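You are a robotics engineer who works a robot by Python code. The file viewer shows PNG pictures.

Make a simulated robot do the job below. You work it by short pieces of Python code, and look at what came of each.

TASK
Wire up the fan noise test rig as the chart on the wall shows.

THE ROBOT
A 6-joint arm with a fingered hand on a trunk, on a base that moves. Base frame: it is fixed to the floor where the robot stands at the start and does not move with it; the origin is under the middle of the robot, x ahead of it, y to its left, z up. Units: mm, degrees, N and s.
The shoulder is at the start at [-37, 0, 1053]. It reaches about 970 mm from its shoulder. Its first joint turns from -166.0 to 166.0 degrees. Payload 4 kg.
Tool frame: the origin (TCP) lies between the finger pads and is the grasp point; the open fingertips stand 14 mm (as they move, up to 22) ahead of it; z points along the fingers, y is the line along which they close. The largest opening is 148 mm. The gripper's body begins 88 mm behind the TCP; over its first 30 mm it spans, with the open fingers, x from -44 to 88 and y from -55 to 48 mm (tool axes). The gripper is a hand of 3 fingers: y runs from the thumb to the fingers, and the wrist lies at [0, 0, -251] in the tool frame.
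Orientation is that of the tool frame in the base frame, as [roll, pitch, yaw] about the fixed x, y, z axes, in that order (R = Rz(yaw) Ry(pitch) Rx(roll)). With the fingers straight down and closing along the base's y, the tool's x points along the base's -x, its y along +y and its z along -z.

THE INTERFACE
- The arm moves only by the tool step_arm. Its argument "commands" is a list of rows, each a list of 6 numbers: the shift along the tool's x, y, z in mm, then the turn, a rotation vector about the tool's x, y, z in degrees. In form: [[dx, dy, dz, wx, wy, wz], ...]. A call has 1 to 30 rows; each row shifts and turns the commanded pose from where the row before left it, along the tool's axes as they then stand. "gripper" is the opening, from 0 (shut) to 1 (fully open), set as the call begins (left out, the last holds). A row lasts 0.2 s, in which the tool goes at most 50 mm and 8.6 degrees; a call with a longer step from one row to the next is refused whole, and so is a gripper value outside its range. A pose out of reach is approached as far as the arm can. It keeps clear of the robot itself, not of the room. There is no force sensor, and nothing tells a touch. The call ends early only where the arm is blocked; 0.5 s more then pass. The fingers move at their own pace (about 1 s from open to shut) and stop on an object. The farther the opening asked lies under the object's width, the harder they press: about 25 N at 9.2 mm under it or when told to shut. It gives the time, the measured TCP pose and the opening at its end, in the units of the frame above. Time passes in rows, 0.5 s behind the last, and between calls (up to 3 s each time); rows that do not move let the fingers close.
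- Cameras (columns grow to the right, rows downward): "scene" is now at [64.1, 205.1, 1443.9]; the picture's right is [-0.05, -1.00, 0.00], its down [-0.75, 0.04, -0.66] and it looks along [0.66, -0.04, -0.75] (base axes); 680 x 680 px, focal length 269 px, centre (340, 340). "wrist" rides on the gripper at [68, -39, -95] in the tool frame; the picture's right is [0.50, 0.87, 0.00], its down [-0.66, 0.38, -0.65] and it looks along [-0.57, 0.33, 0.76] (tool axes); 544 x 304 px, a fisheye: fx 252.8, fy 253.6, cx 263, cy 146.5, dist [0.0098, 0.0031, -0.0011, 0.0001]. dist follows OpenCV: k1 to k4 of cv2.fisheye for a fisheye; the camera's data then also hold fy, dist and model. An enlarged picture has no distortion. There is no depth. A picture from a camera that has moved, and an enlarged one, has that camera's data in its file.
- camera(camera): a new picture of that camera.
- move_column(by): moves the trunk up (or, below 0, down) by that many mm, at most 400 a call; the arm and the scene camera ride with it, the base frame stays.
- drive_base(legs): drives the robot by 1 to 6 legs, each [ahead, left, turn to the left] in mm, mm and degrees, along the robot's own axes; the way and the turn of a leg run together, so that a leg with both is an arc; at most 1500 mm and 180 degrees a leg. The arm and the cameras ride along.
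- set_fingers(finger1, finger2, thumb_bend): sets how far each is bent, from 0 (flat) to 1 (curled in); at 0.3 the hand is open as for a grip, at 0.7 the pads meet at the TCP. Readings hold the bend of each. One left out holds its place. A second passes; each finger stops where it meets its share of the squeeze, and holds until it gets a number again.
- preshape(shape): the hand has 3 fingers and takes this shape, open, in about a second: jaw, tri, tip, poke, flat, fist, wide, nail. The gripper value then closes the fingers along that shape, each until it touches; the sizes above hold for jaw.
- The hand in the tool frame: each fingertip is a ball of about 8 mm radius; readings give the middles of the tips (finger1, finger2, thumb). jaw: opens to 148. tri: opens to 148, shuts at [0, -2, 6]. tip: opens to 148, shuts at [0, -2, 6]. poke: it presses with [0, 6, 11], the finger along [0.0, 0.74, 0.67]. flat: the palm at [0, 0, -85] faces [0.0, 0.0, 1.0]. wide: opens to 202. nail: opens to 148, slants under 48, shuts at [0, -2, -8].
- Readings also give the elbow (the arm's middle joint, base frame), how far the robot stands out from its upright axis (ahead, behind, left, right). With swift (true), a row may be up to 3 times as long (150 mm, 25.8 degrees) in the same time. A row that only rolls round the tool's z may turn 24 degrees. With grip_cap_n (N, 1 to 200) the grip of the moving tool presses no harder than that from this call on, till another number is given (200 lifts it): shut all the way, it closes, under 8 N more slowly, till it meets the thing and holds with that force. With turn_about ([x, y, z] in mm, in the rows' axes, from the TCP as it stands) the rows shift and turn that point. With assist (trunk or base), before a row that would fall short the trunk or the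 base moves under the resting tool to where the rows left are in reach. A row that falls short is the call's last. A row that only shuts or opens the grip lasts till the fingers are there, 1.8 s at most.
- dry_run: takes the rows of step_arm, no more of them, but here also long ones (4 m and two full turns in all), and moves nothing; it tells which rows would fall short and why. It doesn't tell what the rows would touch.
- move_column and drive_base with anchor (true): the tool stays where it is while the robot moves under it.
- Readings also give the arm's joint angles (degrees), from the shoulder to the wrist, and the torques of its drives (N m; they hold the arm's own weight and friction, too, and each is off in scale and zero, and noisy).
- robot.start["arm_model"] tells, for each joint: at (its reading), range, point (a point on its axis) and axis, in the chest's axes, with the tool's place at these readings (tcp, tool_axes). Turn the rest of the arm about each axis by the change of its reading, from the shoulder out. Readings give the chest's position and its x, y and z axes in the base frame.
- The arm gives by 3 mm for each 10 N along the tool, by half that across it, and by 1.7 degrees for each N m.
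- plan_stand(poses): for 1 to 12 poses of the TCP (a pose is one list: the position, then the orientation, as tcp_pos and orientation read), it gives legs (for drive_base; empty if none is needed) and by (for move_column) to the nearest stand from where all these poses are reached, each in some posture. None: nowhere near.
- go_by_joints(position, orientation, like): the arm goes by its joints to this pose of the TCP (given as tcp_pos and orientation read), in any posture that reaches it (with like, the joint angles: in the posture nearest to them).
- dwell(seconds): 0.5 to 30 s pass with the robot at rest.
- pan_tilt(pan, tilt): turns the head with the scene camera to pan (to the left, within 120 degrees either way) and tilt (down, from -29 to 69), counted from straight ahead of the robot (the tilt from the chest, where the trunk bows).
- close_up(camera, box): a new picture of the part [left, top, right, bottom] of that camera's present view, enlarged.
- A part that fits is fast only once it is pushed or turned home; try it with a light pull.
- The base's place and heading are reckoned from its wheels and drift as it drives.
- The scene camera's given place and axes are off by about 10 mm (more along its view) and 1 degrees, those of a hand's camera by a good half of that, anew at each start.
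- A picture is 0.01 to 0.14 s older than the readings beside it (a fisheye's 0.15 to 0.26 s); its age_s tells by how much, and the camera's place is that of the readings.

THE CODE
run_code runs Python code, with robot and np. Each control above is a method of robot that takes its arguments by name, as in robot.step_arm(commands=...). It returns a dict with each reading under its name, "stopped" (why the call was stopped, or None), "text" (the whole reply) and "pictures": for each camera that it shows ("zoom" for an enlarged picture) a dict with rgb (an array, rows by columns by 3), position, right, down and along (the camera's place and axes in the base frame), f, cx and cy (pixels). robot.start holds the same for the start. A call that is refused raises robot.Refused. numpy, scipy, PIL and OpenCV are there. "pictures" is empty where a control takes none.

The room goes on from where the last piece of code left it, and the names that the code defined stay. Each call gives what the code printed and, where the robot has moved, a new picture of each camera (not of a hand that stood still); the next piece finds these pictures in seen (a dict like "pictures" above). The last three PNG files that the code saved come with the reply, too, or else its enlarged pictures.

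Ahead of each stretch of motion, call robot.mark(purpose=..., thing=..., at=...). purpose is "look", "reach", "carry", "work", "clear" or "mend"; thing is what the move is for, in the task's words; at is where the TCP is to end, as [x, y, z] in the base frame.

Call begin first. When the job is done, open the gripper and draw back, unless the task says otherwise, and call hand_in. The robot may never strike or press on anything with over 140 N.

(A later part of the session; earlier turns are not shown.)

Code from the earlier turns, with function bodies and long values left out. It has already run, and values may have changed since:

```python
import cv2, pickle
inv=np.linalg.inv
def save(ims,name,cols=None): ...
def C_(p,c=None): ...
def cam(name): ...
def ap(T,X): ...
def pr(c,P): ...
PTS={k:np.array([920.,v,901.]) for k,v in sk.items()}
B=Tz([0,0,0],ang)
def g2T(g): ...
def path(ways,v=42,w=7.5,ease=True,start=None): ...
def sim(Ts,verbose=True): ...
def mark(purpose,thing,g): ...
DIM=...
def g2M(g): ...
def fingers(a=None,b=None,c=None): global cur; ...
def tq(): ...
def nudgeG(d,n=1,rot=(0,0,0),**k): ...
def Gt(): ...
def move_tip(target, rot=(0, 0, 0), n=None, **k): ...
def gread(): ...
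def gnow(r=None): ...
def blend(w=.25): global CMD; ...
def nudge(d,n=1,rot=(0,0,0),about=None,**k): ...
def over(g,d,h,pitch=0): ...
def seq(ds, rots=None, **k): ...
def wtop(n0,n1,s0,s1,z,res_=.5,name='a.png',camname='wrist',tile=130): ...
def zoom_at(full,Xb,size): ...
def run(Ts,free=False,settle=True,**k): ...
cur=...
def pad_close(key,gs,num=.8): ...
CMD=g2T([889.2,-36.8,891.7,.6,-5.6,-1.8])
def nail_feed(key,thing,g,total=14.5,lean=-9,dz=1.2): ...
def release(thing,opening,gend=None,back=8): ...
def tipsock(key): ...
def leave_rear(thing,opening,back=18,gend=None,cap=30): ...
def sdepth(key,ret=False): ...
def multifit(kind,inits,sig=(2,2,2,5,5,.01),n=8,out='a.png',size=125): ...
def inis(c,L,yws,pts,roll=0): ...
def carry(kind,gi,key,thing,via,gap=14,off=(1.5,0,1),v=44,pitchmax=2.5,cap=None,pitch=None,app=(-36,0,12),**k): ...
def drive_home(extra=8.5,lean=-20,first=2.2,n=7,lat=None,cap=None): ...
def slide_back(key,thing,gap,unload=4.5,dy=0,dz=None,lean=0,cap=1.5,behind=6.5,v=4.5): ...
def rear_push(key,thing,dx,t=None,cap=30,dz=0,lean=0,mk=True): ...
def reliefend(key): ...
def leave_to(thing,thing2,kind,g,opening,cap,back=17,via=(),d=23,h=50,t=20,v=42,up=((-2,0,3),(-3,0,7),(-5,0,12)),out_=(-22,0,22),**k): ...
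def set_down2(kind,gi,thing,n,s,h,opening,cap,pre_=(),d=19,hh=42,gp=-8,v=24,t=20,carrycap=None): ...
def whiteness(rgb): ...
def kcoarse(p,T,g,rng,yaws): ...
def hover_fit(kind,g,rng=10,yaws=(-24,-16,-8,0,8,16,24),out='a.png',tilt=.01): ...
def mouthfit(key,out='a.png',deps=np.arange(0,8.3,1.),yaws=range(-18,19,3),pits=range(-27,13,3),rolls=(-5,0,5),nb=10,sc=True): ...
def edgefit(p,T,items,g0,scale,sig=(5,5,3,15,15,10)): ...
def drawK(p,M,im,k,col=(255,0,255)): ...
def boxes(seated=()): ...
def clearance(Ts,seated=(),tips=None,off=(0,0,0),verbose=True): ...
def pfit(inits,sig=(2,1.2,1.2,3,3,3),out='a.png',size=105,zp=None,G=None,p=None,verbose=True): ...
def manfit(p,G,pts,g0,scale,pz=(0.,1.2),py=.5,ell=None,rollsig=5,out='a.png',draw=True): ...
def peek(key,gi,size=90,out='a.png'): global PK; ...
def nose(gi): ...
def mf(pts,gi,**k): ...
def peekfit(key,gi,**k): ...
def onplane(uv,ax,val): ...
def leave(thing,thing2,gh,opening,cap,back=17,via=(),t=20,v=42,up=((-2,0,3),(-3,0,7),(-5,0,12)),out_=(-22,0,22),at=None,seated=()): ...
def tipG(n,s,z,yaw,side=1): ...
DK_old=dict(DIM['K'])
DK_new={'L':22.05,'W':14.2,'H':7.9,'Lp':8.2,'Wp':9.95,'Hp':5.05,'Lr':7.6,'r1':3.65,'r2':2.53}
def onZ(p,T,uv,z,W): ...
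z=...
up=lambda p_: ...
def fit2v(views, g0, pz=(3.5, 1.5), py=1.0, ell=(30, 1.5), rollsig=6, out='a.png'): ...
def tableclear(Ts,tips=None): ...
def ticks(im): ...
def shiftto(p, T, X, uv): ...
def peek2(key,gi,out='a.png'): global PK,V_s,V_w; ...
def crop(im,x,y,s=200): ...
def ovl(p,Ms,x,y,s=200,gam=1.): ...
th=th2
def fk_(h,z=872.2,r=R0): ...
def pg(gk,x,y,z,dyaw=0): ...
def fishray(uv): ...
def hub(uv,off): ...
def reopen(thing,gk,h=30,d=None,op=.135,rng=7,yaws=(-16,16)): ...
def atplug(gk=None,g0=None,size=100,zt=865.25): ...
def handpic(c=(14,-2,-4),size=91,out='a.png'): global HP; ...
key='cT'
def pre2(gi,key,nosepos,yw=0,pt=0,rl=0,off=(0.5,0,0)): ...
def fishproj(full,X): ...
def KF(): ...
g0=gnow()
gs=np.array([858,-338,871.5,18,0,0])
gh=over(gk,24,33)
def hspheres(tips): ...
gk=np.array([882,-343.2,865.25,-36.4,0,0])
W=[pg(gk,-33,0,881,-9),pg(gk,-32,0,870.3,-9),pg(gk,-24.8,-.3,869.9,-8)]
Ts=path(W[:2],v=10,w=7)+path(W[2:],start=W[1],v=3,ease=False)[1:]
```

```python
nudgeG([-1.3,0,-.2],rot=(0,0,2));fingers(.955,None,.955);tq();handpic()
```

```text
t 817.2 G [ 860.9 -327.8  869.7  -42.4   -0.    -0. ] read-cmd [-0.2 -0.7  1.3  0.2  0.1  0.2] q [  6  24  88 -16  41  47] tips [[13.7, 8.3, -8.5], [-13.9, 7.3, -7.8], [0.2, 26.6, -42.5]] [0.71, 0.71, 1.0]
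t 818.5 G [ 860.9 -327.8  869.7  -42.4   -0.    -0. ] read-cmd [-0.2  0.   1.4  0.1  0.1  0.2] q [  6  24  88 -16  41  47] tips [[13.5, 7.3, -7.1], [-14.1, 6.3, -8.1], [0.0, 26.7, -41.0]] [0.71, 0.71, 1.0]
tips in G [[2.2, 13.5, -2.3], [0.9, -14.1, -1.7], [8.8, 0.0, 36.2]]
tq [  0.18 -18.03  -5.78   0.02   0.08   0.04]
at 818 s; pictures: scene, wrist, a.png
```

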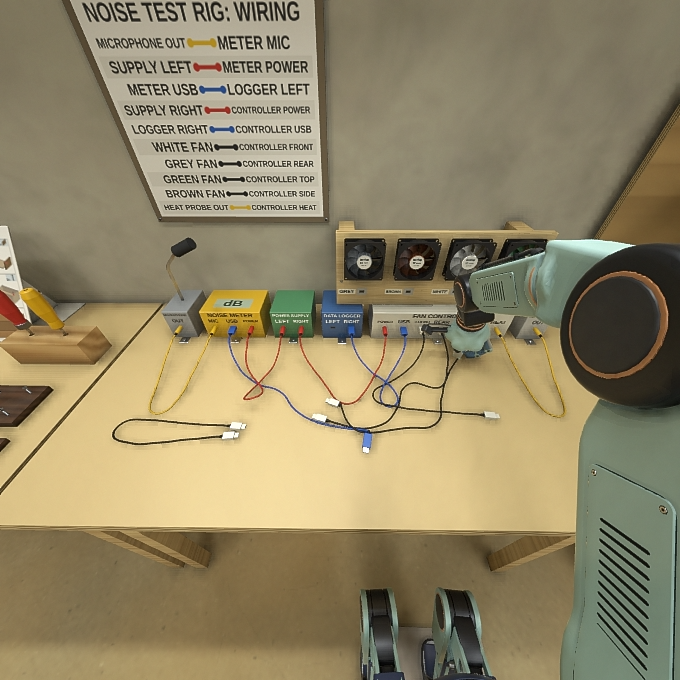

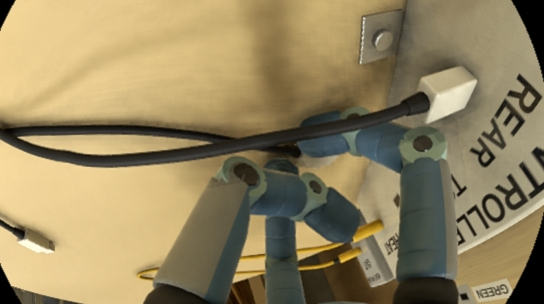

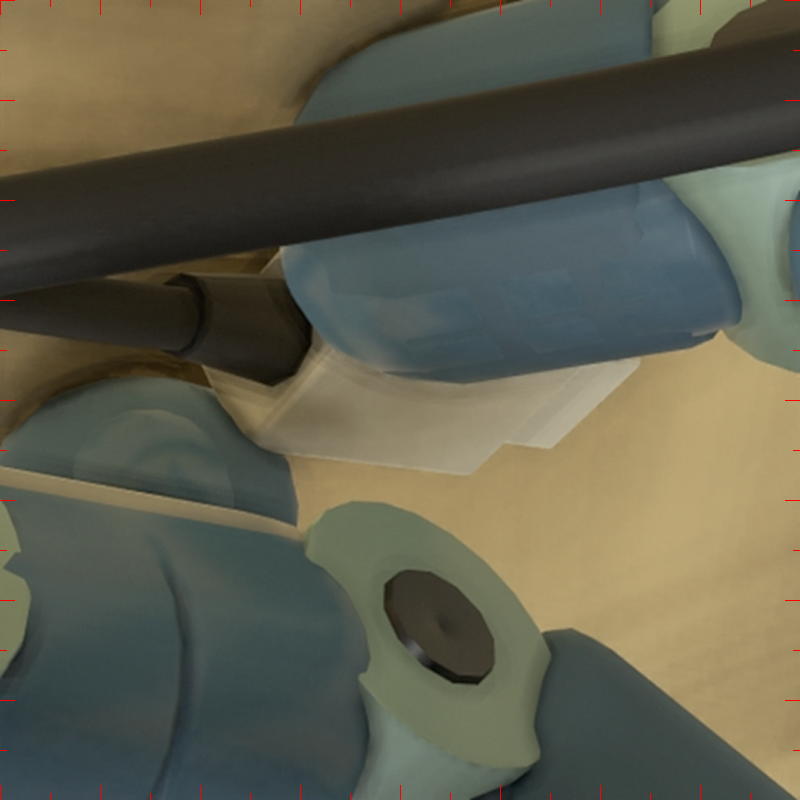

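```python
nudge([0,0,.9],grip_cap_n=15,settle=False);fingers(.97,None,.97);tq();handpic()
```

```text
t 819.2 G [ 860.9 -327.8  870.6  -42.4   -0.    -0. ] read-cmd [-0.3  0.1  0.5  0.1  0.1  0.2] q [  6  24  88 -16  41  47] tips [[14.3, 6.6, -7.7], [-14.4, 6.7, -7.9], [0.2, 27.5, -40.8]] [0.71, 0.71, 1.0]
t 820.5 G [ 860.9 -327.8  870.6  -42.4   -0.    -0. ] read-cmd [-1.2  0.4  3.1  0.3 -0.1  0.2] q [  6  24  88 -16  41  47] tips [[13.1, 5.7, -6.2], [-13.2, 6.3, -6.3], [-0.1, 27.4, -43.4]] [0.71, 0.71, 1.0]
tips in G [[1.0, 13.1, -3.7], [1.5, -13.2, -3.4], [8.7, -0.1, 38.7]]
tq [  0.1  -14.93  -4.32   0.18   0.18   0.07]
at 820 s; pictures: scene, wrist, a.png
```

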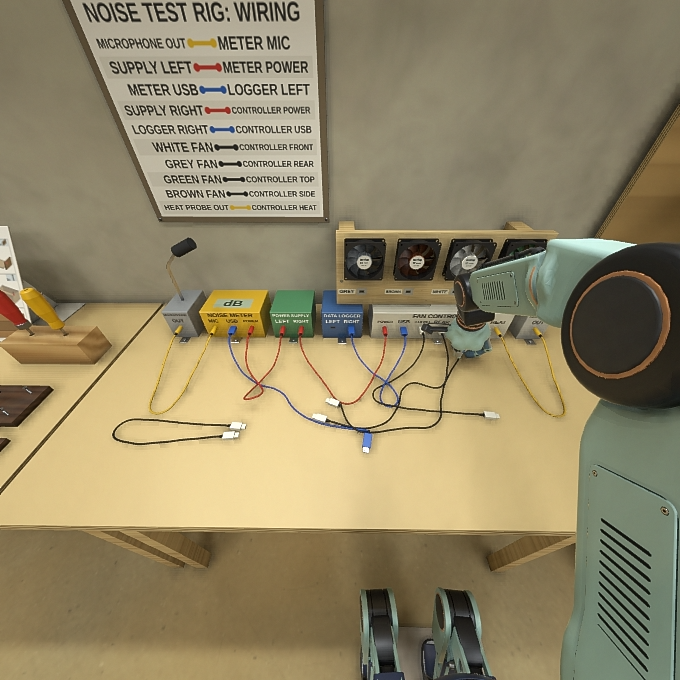

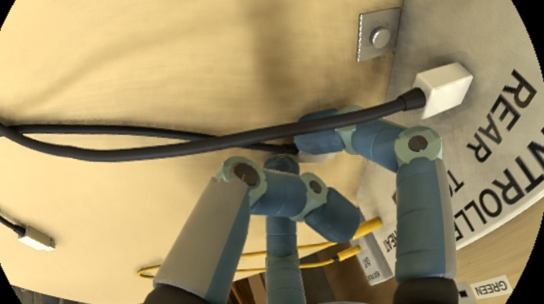

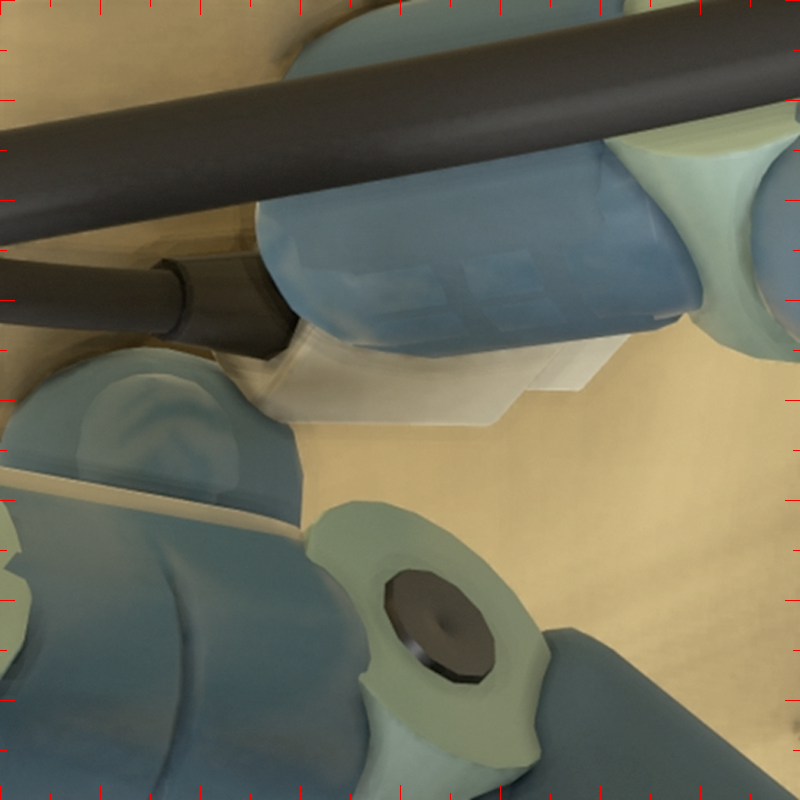

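```python
mark('carry',th,gnow()+[0,-4,16,0,0,0]);seq([[0,0,1.5],[0,0,1.5],[0,0,1.5],[0,0,2],[-1,-2,3],[-1,-3,4]]);tq();print(ap(inv(Gt()),np.array(cur['fingertips'])).round(1).tolist());handpic()
```

```text
t 822.2 G [ 858.9 -332.8  884.1  -42.4   -0.    -0. ] read-cmd [-0.6 -0.7 -0.1  0.2  0.2  0.2] q [  6  23  87 -15  42  46] tips [[13.7, 6.6, -4.5], [-12.4, 6.1, -4.7], [-0.2, 28.3, -40.0]] [0.71, 0.71, 1.0]
tq [  0.41 -19.23  -7.2   -0.23  -0.23   0.09]
[[2.4, 13.7, -5.0], [1.9, -12.4, -4.9], [10.7, -0.2, 35.8]]
at 822 s; pictures: scene, wrist, a.png
```

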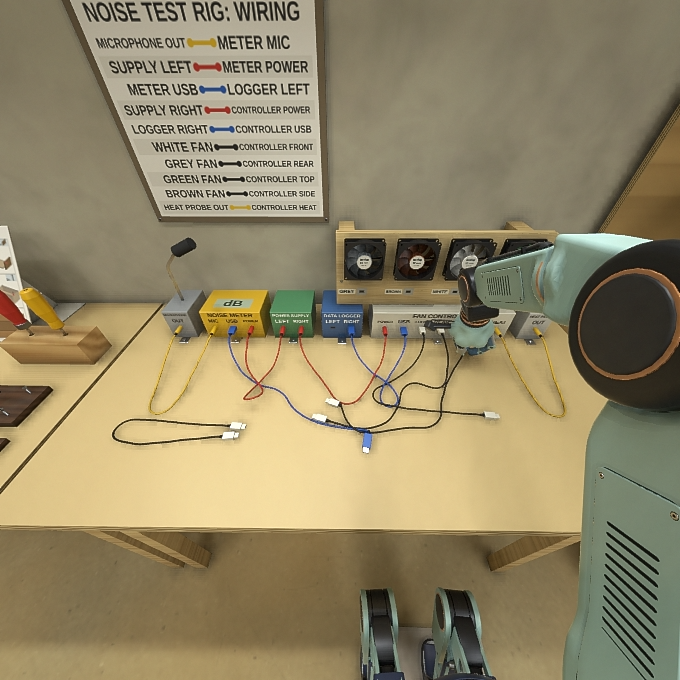

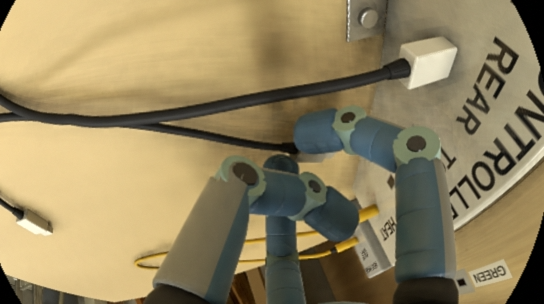

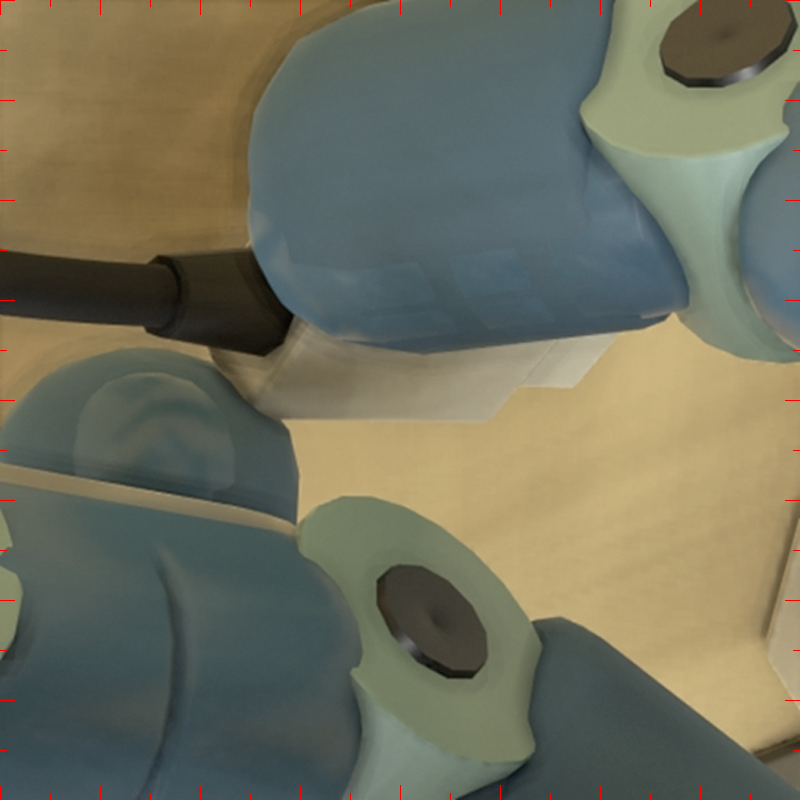

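```python
DIM['K']=dict(DK_old)
pts=[('FR',(489,422)),('PR',(576,387)),('right',(300,418)),('pfront',(612,339)),('front',(520,388)),('pright',(530,386)),('RB',(208,352)),('rel',(163,295))]
gi=fit2v([(HP[0],HP[1],pts,.05,2.5)],np.array([26,3,-8,6,0,0.]),pz=(3.5,1.),py=.7,ell=(24,1.5),rollsig=6)
gt=pre2(gi,key,[-6,0,0]);print(gt)
for x in(0,4,8):clearance([g2T(pre2(gi,key,[x,0,0],off=(0,0,0)))],['cF','cR'])
```

```text
g [ 26.7   2.2  -9.6   6.7   0.9 -11.4] sd [0.6 0.4 0.4 0.5 0.4 1.3] nose sd [0.58 0.37 0.35] shift [-0.  0.] res 4.1 [[-22.8, 13.1, 7.1], [-26.4, -12.2, 1.9]]
[ 878.45 -327.78  911.1    -6.73    0.42   11.48]
{'ctrl': (10.3, 0, 7), 'cR': (17.1, 0, 2), 'cRr': (20.3, 0, 2)}
{'ctrl': (6.4, 0, 7), 'cR': (16.5, 0, 2), 'cRr': (20.3, 0, 2)}
{'ctrl': (2.4, 0, 6), 'cR': (16.4, 0, 2), 'cRr': (20.3, 0, 2)}
at 822 s; pictures: a.png
```

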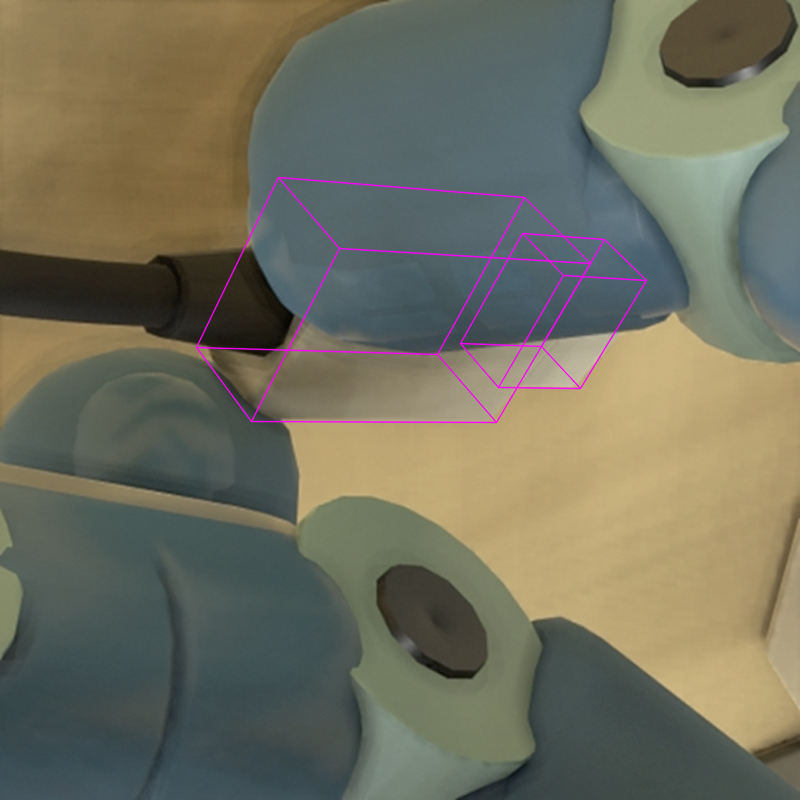

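```python
pts=[('right',(470,422)),('right',(300,418)),('pfront',(612,339)),('pfront',(580,381)),('front',(520,388)),('front',(497,413)),('pright',(530,386)),('pright',(568,387)),('rear',(290,335))]
gi=fit2v([(HP[0],HP[1],pts,.05,2.)],np.array([26,3,-8,6,0,0.]),pz=(3.5,.8),py=.6,ell=(24.3,1.),rollsig=2.5)
g2_=pfit([gi,gi+[1,0,0,0,0,0],gi+[-1,0,0,0,0,0]],sig=(1,.7,.7,1.5,1.5,1.5),G=HP[1],p=HP[0],out='b.png',zp=3.5)
```

```text
g [25.4  3.1 -8.7  7.   0.8 -7. ] sd [0.5 0.3 0.3 0.5 0.3 1.2] nose sd [0.52 0.33 0.33] shift [-0.  0.] res 4.1 [[-21.5, 12.8, 5.1], [-25.2, -12.8, 1.9]]
4.19 [25.3  3.2 -8.3  6.2  1.2 -6.2] [[-21.6, 12.5, 4.3], [-25.0, -13.2, 1.4]] [0.4 0.2 0.3 0.3 0.3 1. ]
4.19 [25.5  3.2 -8.4  6.3  1.2 -6.4] [[-21.8, 12.6, 4.5], [-25.2, -13.1, 1.5]] [0.4 0.2 0.2 0.3 0.3 1. ]
4.18 [25.4  3.2 -8.4  6.3  1.2 -6.3] [[-21.7, 12.5, 4.4], [-25.1, -13.2, 1.5]] [0.4 0.2 0.2 0.3 0.3 1. ]
at 822 s; pictures: a.png, b.png
```

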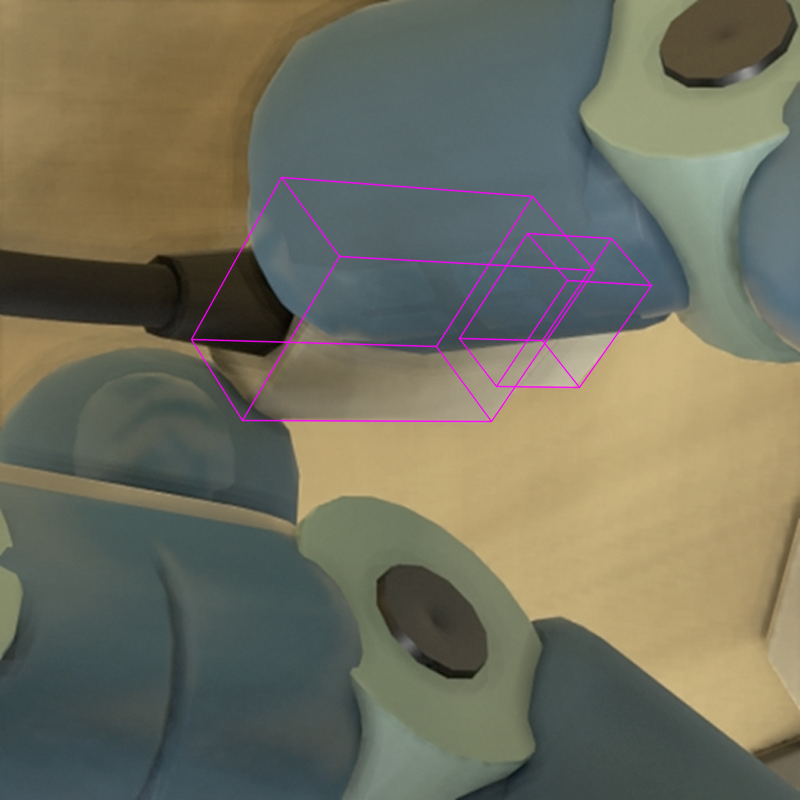

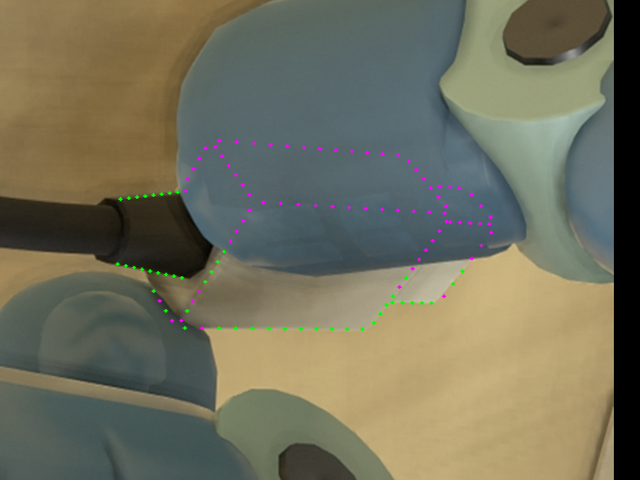

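```python
import inspect
print(gnow(), gread(), gi, g2_)
```

```text
[ 858.93 -332.82  884.1   -42.4    -0.     -0.  ] [ 858.38 -333.55  884.03  -42.25    0.2     0.2 ] [25.39  3.06 -8.71  6.98  0.79 -7.02] [25.26  3.24 -8.35  6.24  1.22 -6.25]
at 822 s; pictures: none, as the robot has not moved
```

```python
print(DK_old, DK_new, PTS['cT'])
print(pre2(gi,key,[-6,0,0]))
```

```text
{'L': 21.8, 'W': 14.0, 'H': 7.8, 'Lp': 8.1, 'Wp': 9.8, 'Hp': 5.0, 'Lr': 7.5, 'r1': 3.6, 'r2': 2.5} {'L': 22.05, 'W': 14.2, 'H': 7.9, 'Lp': 8.2, 'Wp': 9.95, 'Hp': 5.05, 'Lr': 7.6, 'r1': 3.65, 'r2': 2.53} [ 919.99 -326.88  901.89]
[ 879.7  -327.85  910.19   -7.02    0.07    7.06]
at 822 s; pictures: none, as the robot has not moved
```

```python
p=robot.camera(camera='scene')['pictures']['scene'];w=robot.camera(camera='wrist')['pictures']['wrist']
z=zoom_at(p,ap(B,[880,-330,890]),170)
save(cv2.resize(z['rgb'],(800,800)),'a.png');save(cv2.resize(w['rgb'],None,fx=2,fy=2),'b.png');save(p['rgb'],'c.png')
```

```text
Traceback (most recent call last):
  File "code509", line 2, in <module>
    z=zoom_at(p,ap(B,[880,-330,890]),170)
  File "code156", line 6, in zoom_at
    p=_zoom0(full,Xb,size)
  File "code18", line 13, in zoom_at
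    u,v=proj(C_(full),Xb);W,H=FULL[full['cam']]
             ~~^^^^^^
  File "code18", line 5, in C_
    c=CAL[p['cam']] if c is None else c
          ~^^^^^^^
KeyError: 'cam'
at 822 s; pictures: none, as the robot has not moved
```

```python
p=cam('scene');w=cam('wrist')
z=zoom_at(p,ap(B,[880,-330,890]),100)
save(cv2.resize(z['rgb'],(800,800)),'a.png');save(cv2.resize(w['rgb'],None,fx=2,fy=2),'b.png');save(p['rgb'],'c.png')
```

```text
at 822 s; pictures: a.png, b.png, c.png
```

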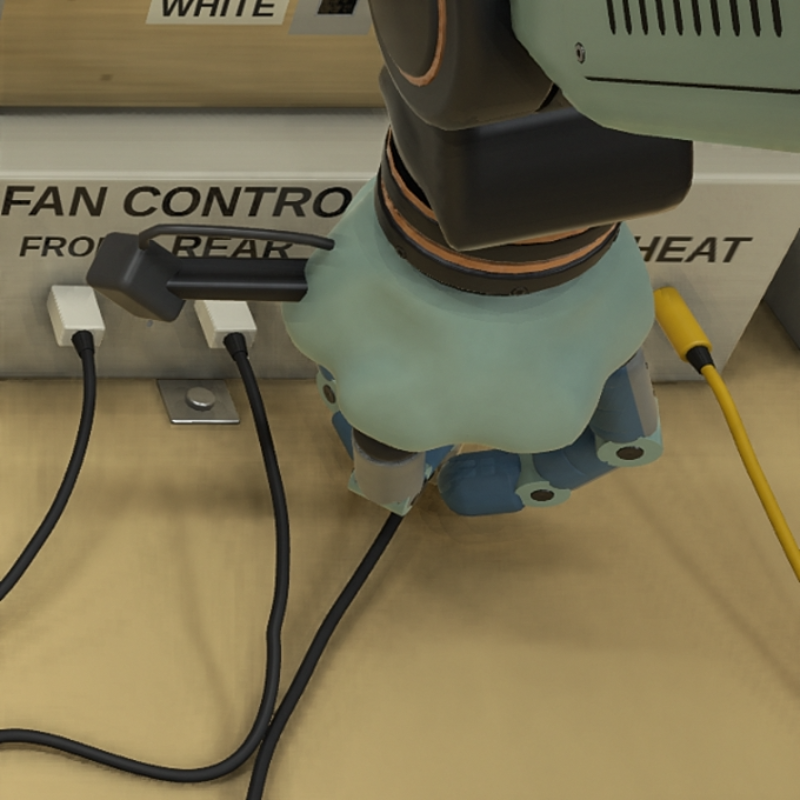

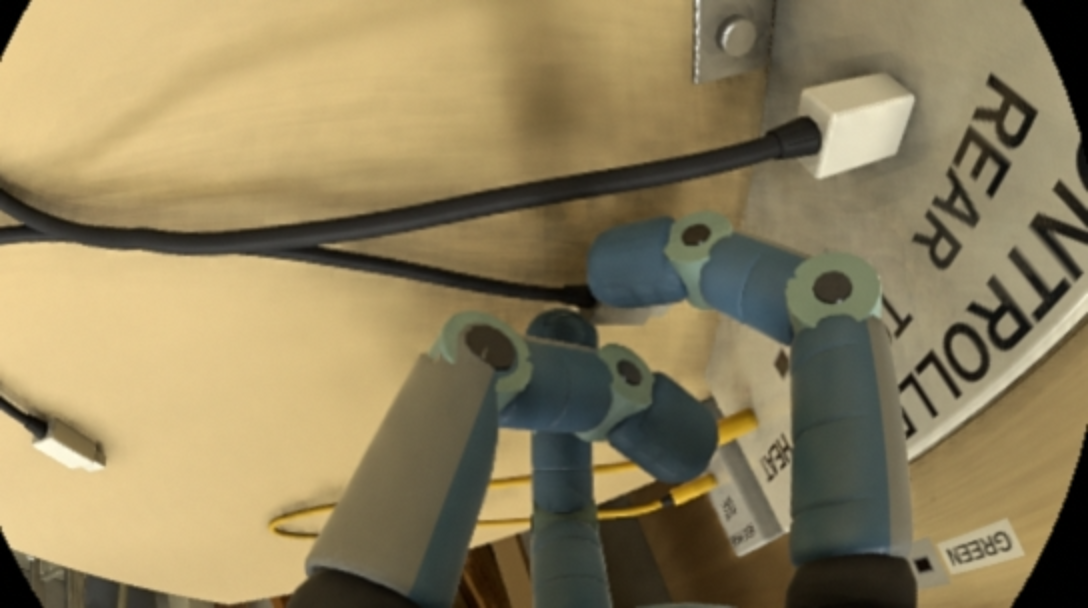

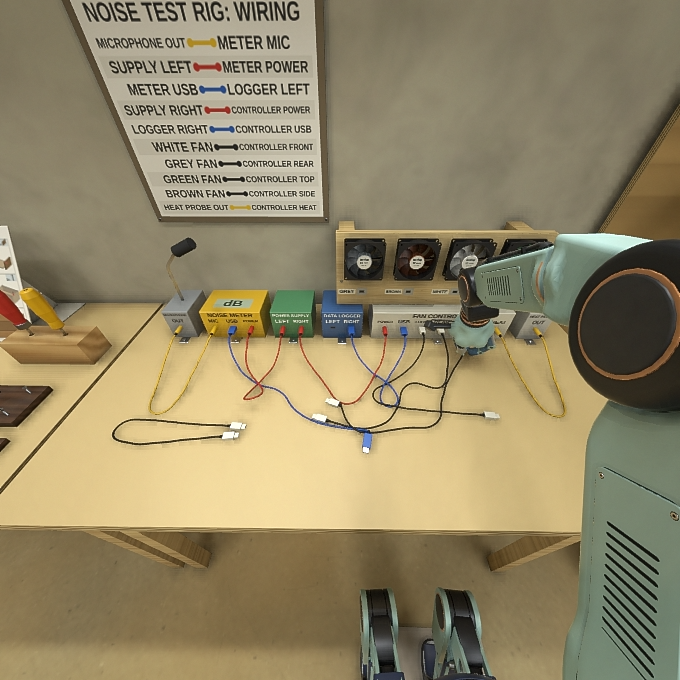

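```python
gp=pre2(gi,key,[-7,0,0])
ways=[[862,-332,892,-24,0,2],[870,-329,905,-10,0,6],gp]
Ts=path(ways,v=16,w=7)
sim(Ts);clearance(Ts,('cR','cF','cH'))
for l in (0,-3,-6):
    g=pre2(gi,key,[8.1,0,0]); 
    print(l);clearance([g2T(g+[0,0,0,0,l,0])],('cR','cF','cH'))
print(len(Ts))
```

```text
sim ok True n 7 end [ 14.  23.  84.  17.  44. -16.   0.] min [  6.  21.  84. -15.  38. -16.   0.] max [14. 23. 89. 17. 44. 46.  0.] min|J6| 38.0 maxstep [ 2.  1.  3.  7.  3. 12.]
{'ctrl': (8.4, 0, 9), 'cR': (10.6, 2, 6), 'cRr': (12.3, 3, 5)}
0
{'ctrl': (0.9, 0, 7), 'cR': (14.6, 0, 2), 'cRr': (18.4, 0, 3)}
-3
{'ctrl': (3.0, 0, 7), 'cR': (14.6, 0, 2), 'cRr': (18.6, 0, 2)}
-6
{'ctrl': (4.8, 0, 5), 'cR': (14.7, 0, 2), 'cRr': (18.6, 0, 2)}
8
at 822 s; pictures: none, as the robot has not moved
```

```python
mark('carry',th,gp)
run(Ts,grip_cap_n=18);print(gread());peek2(key,gi)
```

```text
t 824.1 G [ 878.7 -327.8  910.2   -7.     0.1    7.1] read-cmd [-0.4  0.6 -0.5  0.2  0.1 -0.1] q [ 14  23  84  17  44 -16] tips [[13.7, 6.6, -4.5], [-12.8, 6.2, -5.8], [-0.3, 27.8, -39.6]] [0.71, 0.71, 1.0]
[ 878.33 -327.26  909.65   -6.82    0.2     7.  ]
nose [-6.65  0.37 -0.4 ] ypr [-0.1  0.2 -0.2] G [-40.4  -0.5   8. ] tips [[-36.2, 13.3, 4.7], [-40.4, -12.8, 2.6]]
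at 824 s; pictures: scene, wrist, a.png, b.png
```

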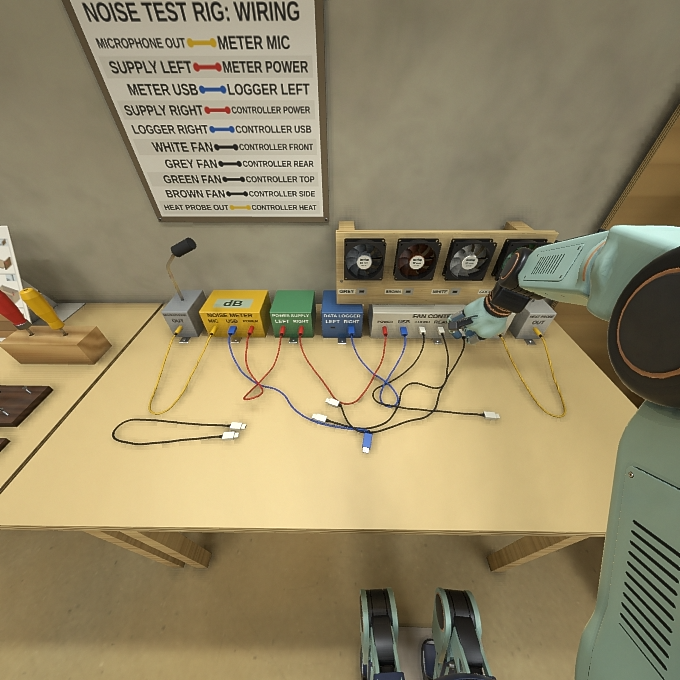

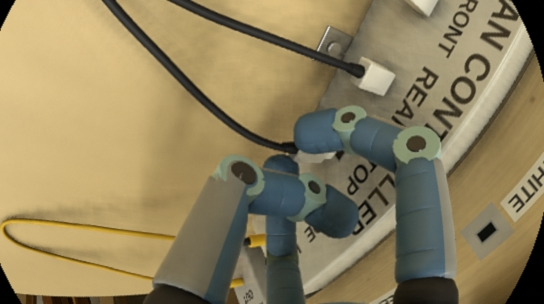

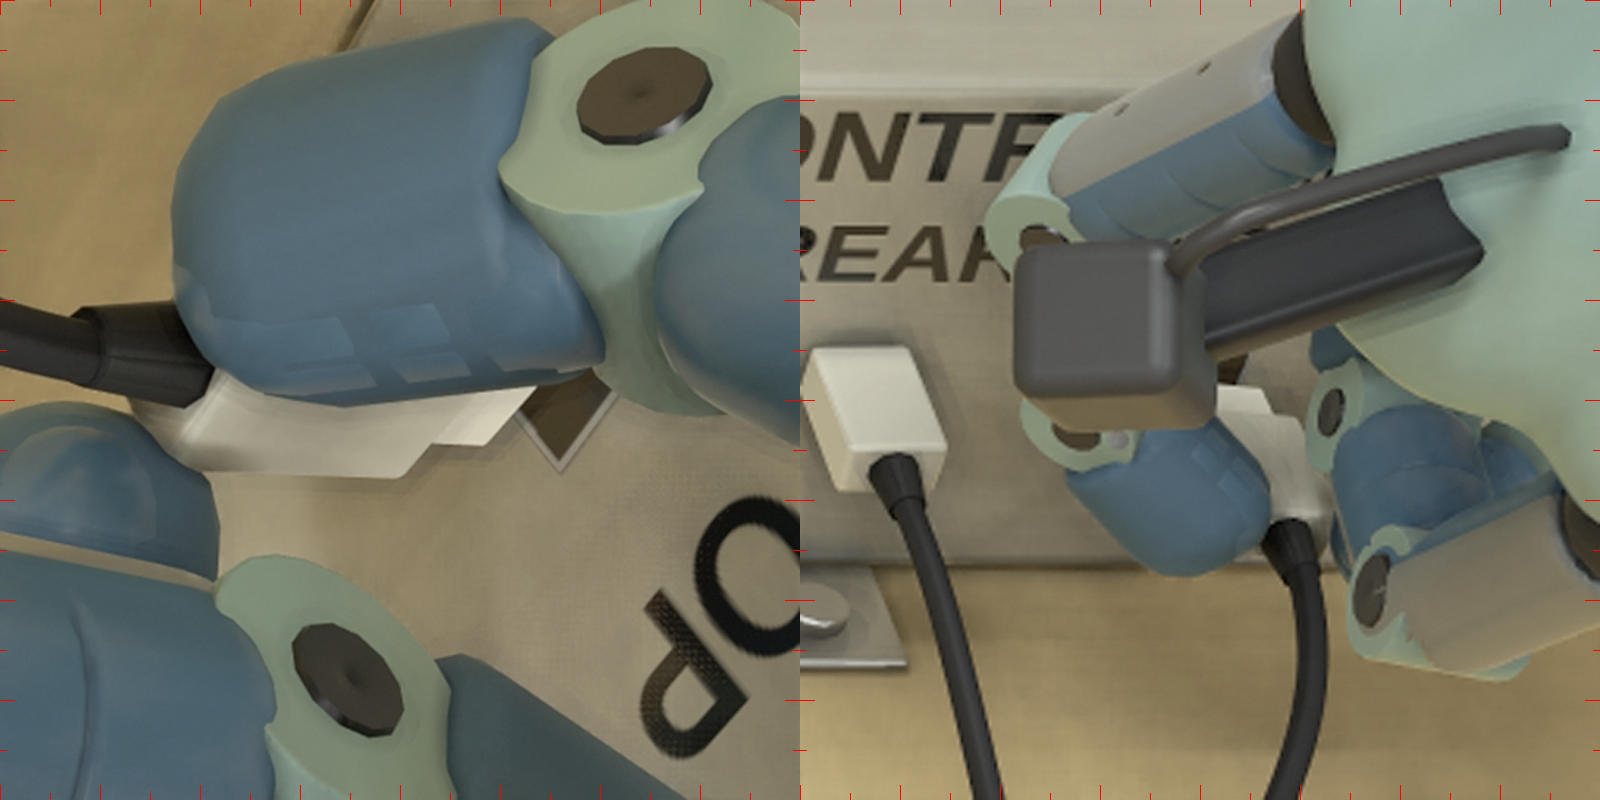

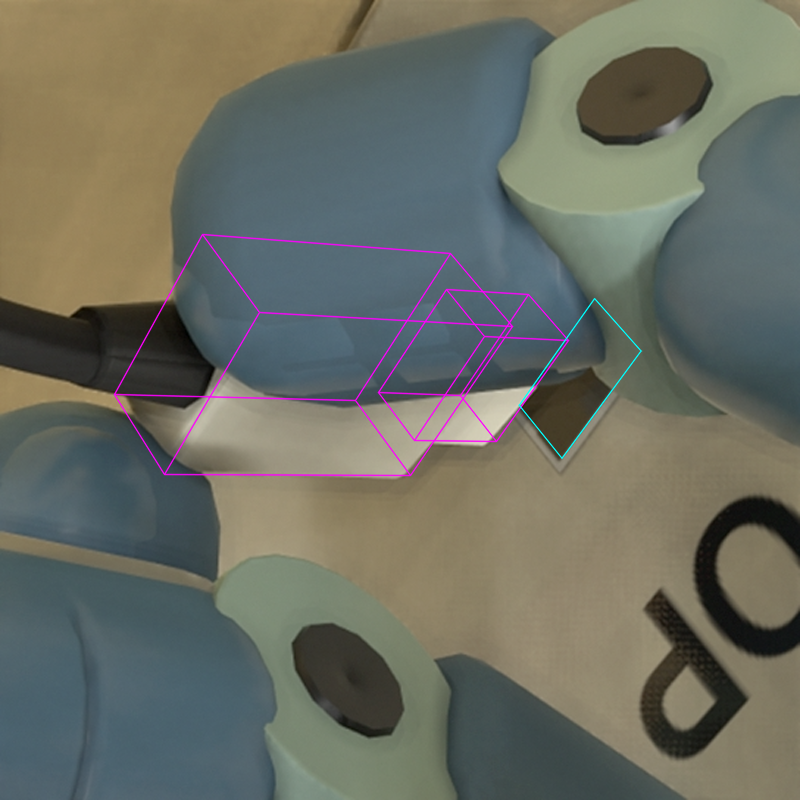

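```python
q=PK['q'];p=PK['p']
im=up(q);c=C_(q);k=800/q['rgb'].shape[0]
im2=drawK(q,B@PK['GB']@g2M(gi),im.copy(),k)
u=pr(c,ap(B,PTS[key]+np.array([[0,-5.35,-2.9],[0,5.35,-2.9],[0,5.35,2.9],[0,-5.35,2.9]])))*k;cv2.polylines(im2,[(u*16).astype('i4')],True,(0,255,255),1,cv2.LINE_AA,4);print(u)
save([cv2.resize(x[320:620,350:600],None,fx=3,fy=3,interpolation=cv2.INTER_CUBIC) for x in (im,im2)],'a.png')
save(cv2.resize(up(p)[330:510,100:640],None,fx=3,fy=3,interpolation=cv2.INTER_CUBIC),'b.png')
```

```text
[[427.23 380.82]
 [352.75 380.52]
 [364.35 349.36]
 [439.23 349.66]]
at 824 s; pictures: a.png, b.png
```

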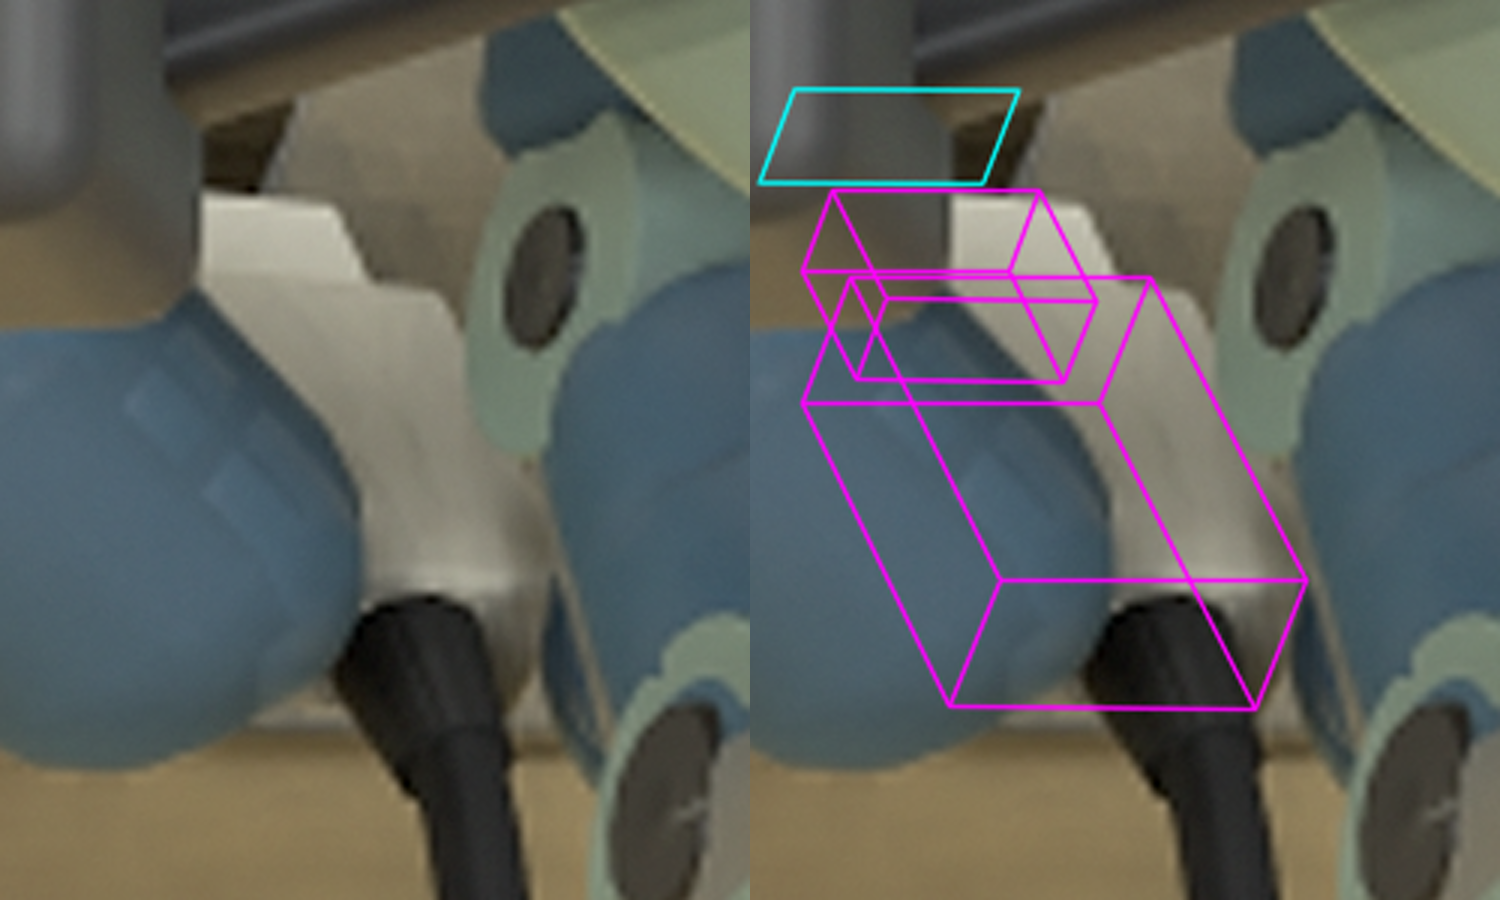

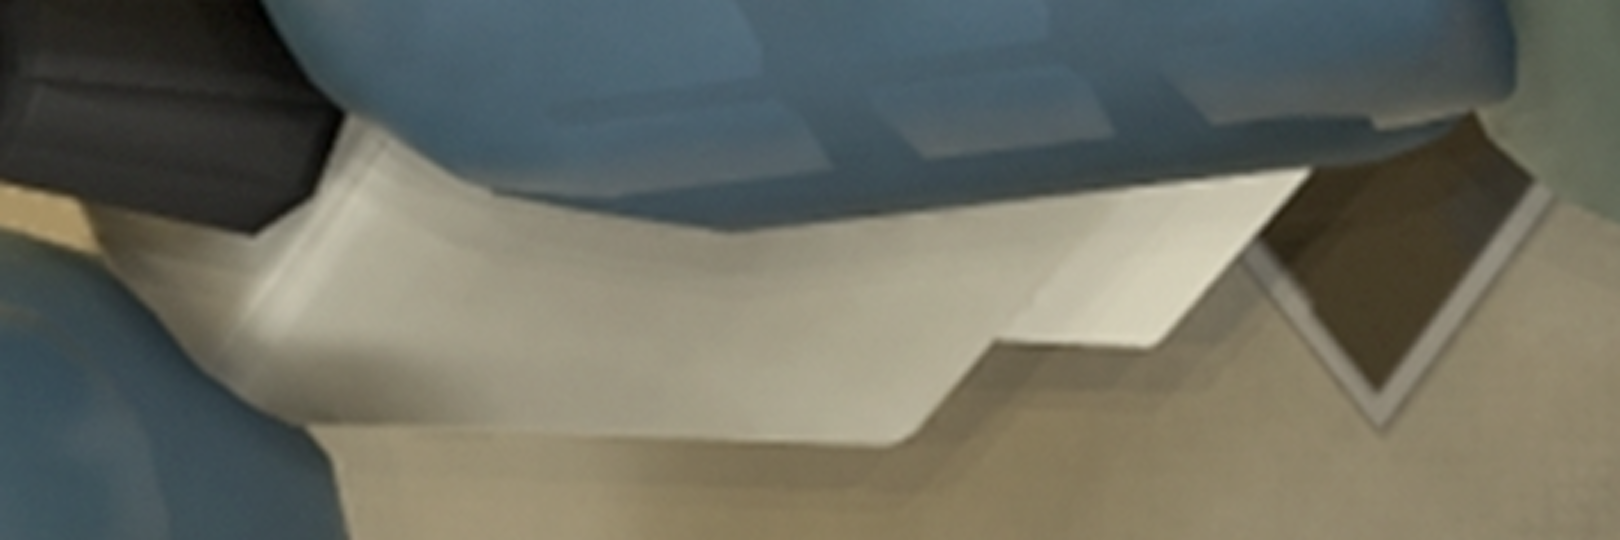

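```python
pw=[('FR',(401,479)),('PR',(485.3,446.3)),('right',(210,471.3)),('pfront',(536.7,386)),('front',(432.3,443.3)),('pright',(433.3,443.3)),('rear',(210,403))]
ps=[('PR',(461.7,389)),('pfront',(418.3,385)),('FR',(497.3,417.3)),('pright',(474,413.3)),('rear',(500,512.7)),('rel',(503,573))]
g3_=fit2v([(p,PK['G'],pw,.05,2.),(q,shiftto(q,B,PTS[key],(406.3,368))@PK['GB'],ps,.4,2.)],gi,(3.5,2.),1.2,(23.5,2),10);nose(g3_)
print('hole corner',onplane((560,461),0,0))
```

```text
shift [1.5  0.41]
g [25.3  2.7 -8.5  5.   1.4 -3.8] sd [0.8 0.5 0.5 0.4 0.3 1.1] nose sd [0.84 0.51 0.51] shift [-0.  -0.  -0.  -0.1] res 2.2 [[-21.9, 12.7, 3.8], [-25.1, -13.7, 3.1]]
nose [-6.77 -0.23 -0.35] ypr [-2.1  1.   3. ] G [-40.4  -0.5   8. ] tips [[-36.2, 13.3, 4.7], [-40.4, -12.8, 2.6]]
hole corner [ 0.   -5.62  2.96]
at 824 s; pictures: a.png
```

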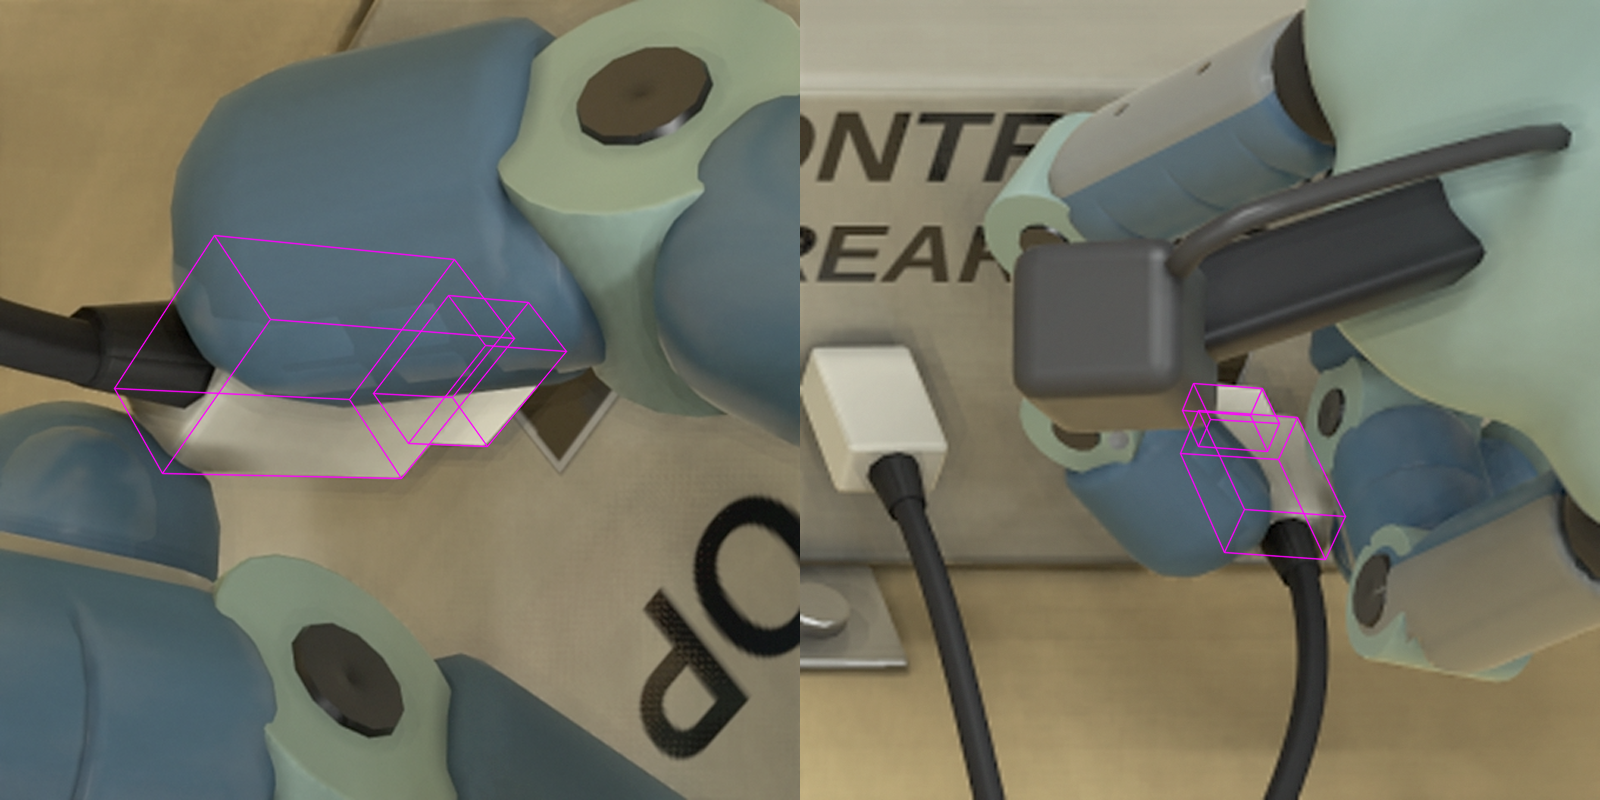

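```python
gi=g3_;mark('work',th,gnow()+[16,0,0,0,0,0])
move_tip([-1.2,-0.1,0.05],(-3,-1,2),n=3);peek2(key,gi)
```

```text
move [ 5.45 -0.63 -0.15]
t 825.2 G [ 884.1 -328.5  910.    -5.    -1.2    4.2] read-cmd [ 0.4 -0.3  0.1  0.1  0.2  0.2] q [ 13  23  83  14  42 -16] tips [[13.7, 6.6, -4.5], [-12.8, 6.2, -5.8], [-0.3, 27.8, -39.6]] [0.71, 0.71, 1.0]
nose [-0.75 -1.61  1.42] ypr [-0.  -0.   0.4] G [-34.5  -2.7   9.2] tips [[-30.8, 11.0, 5.3], [-33.9, -15.3, 4.4]]
at 825 s; pictures: scene, wrist, a.png, b.png
```

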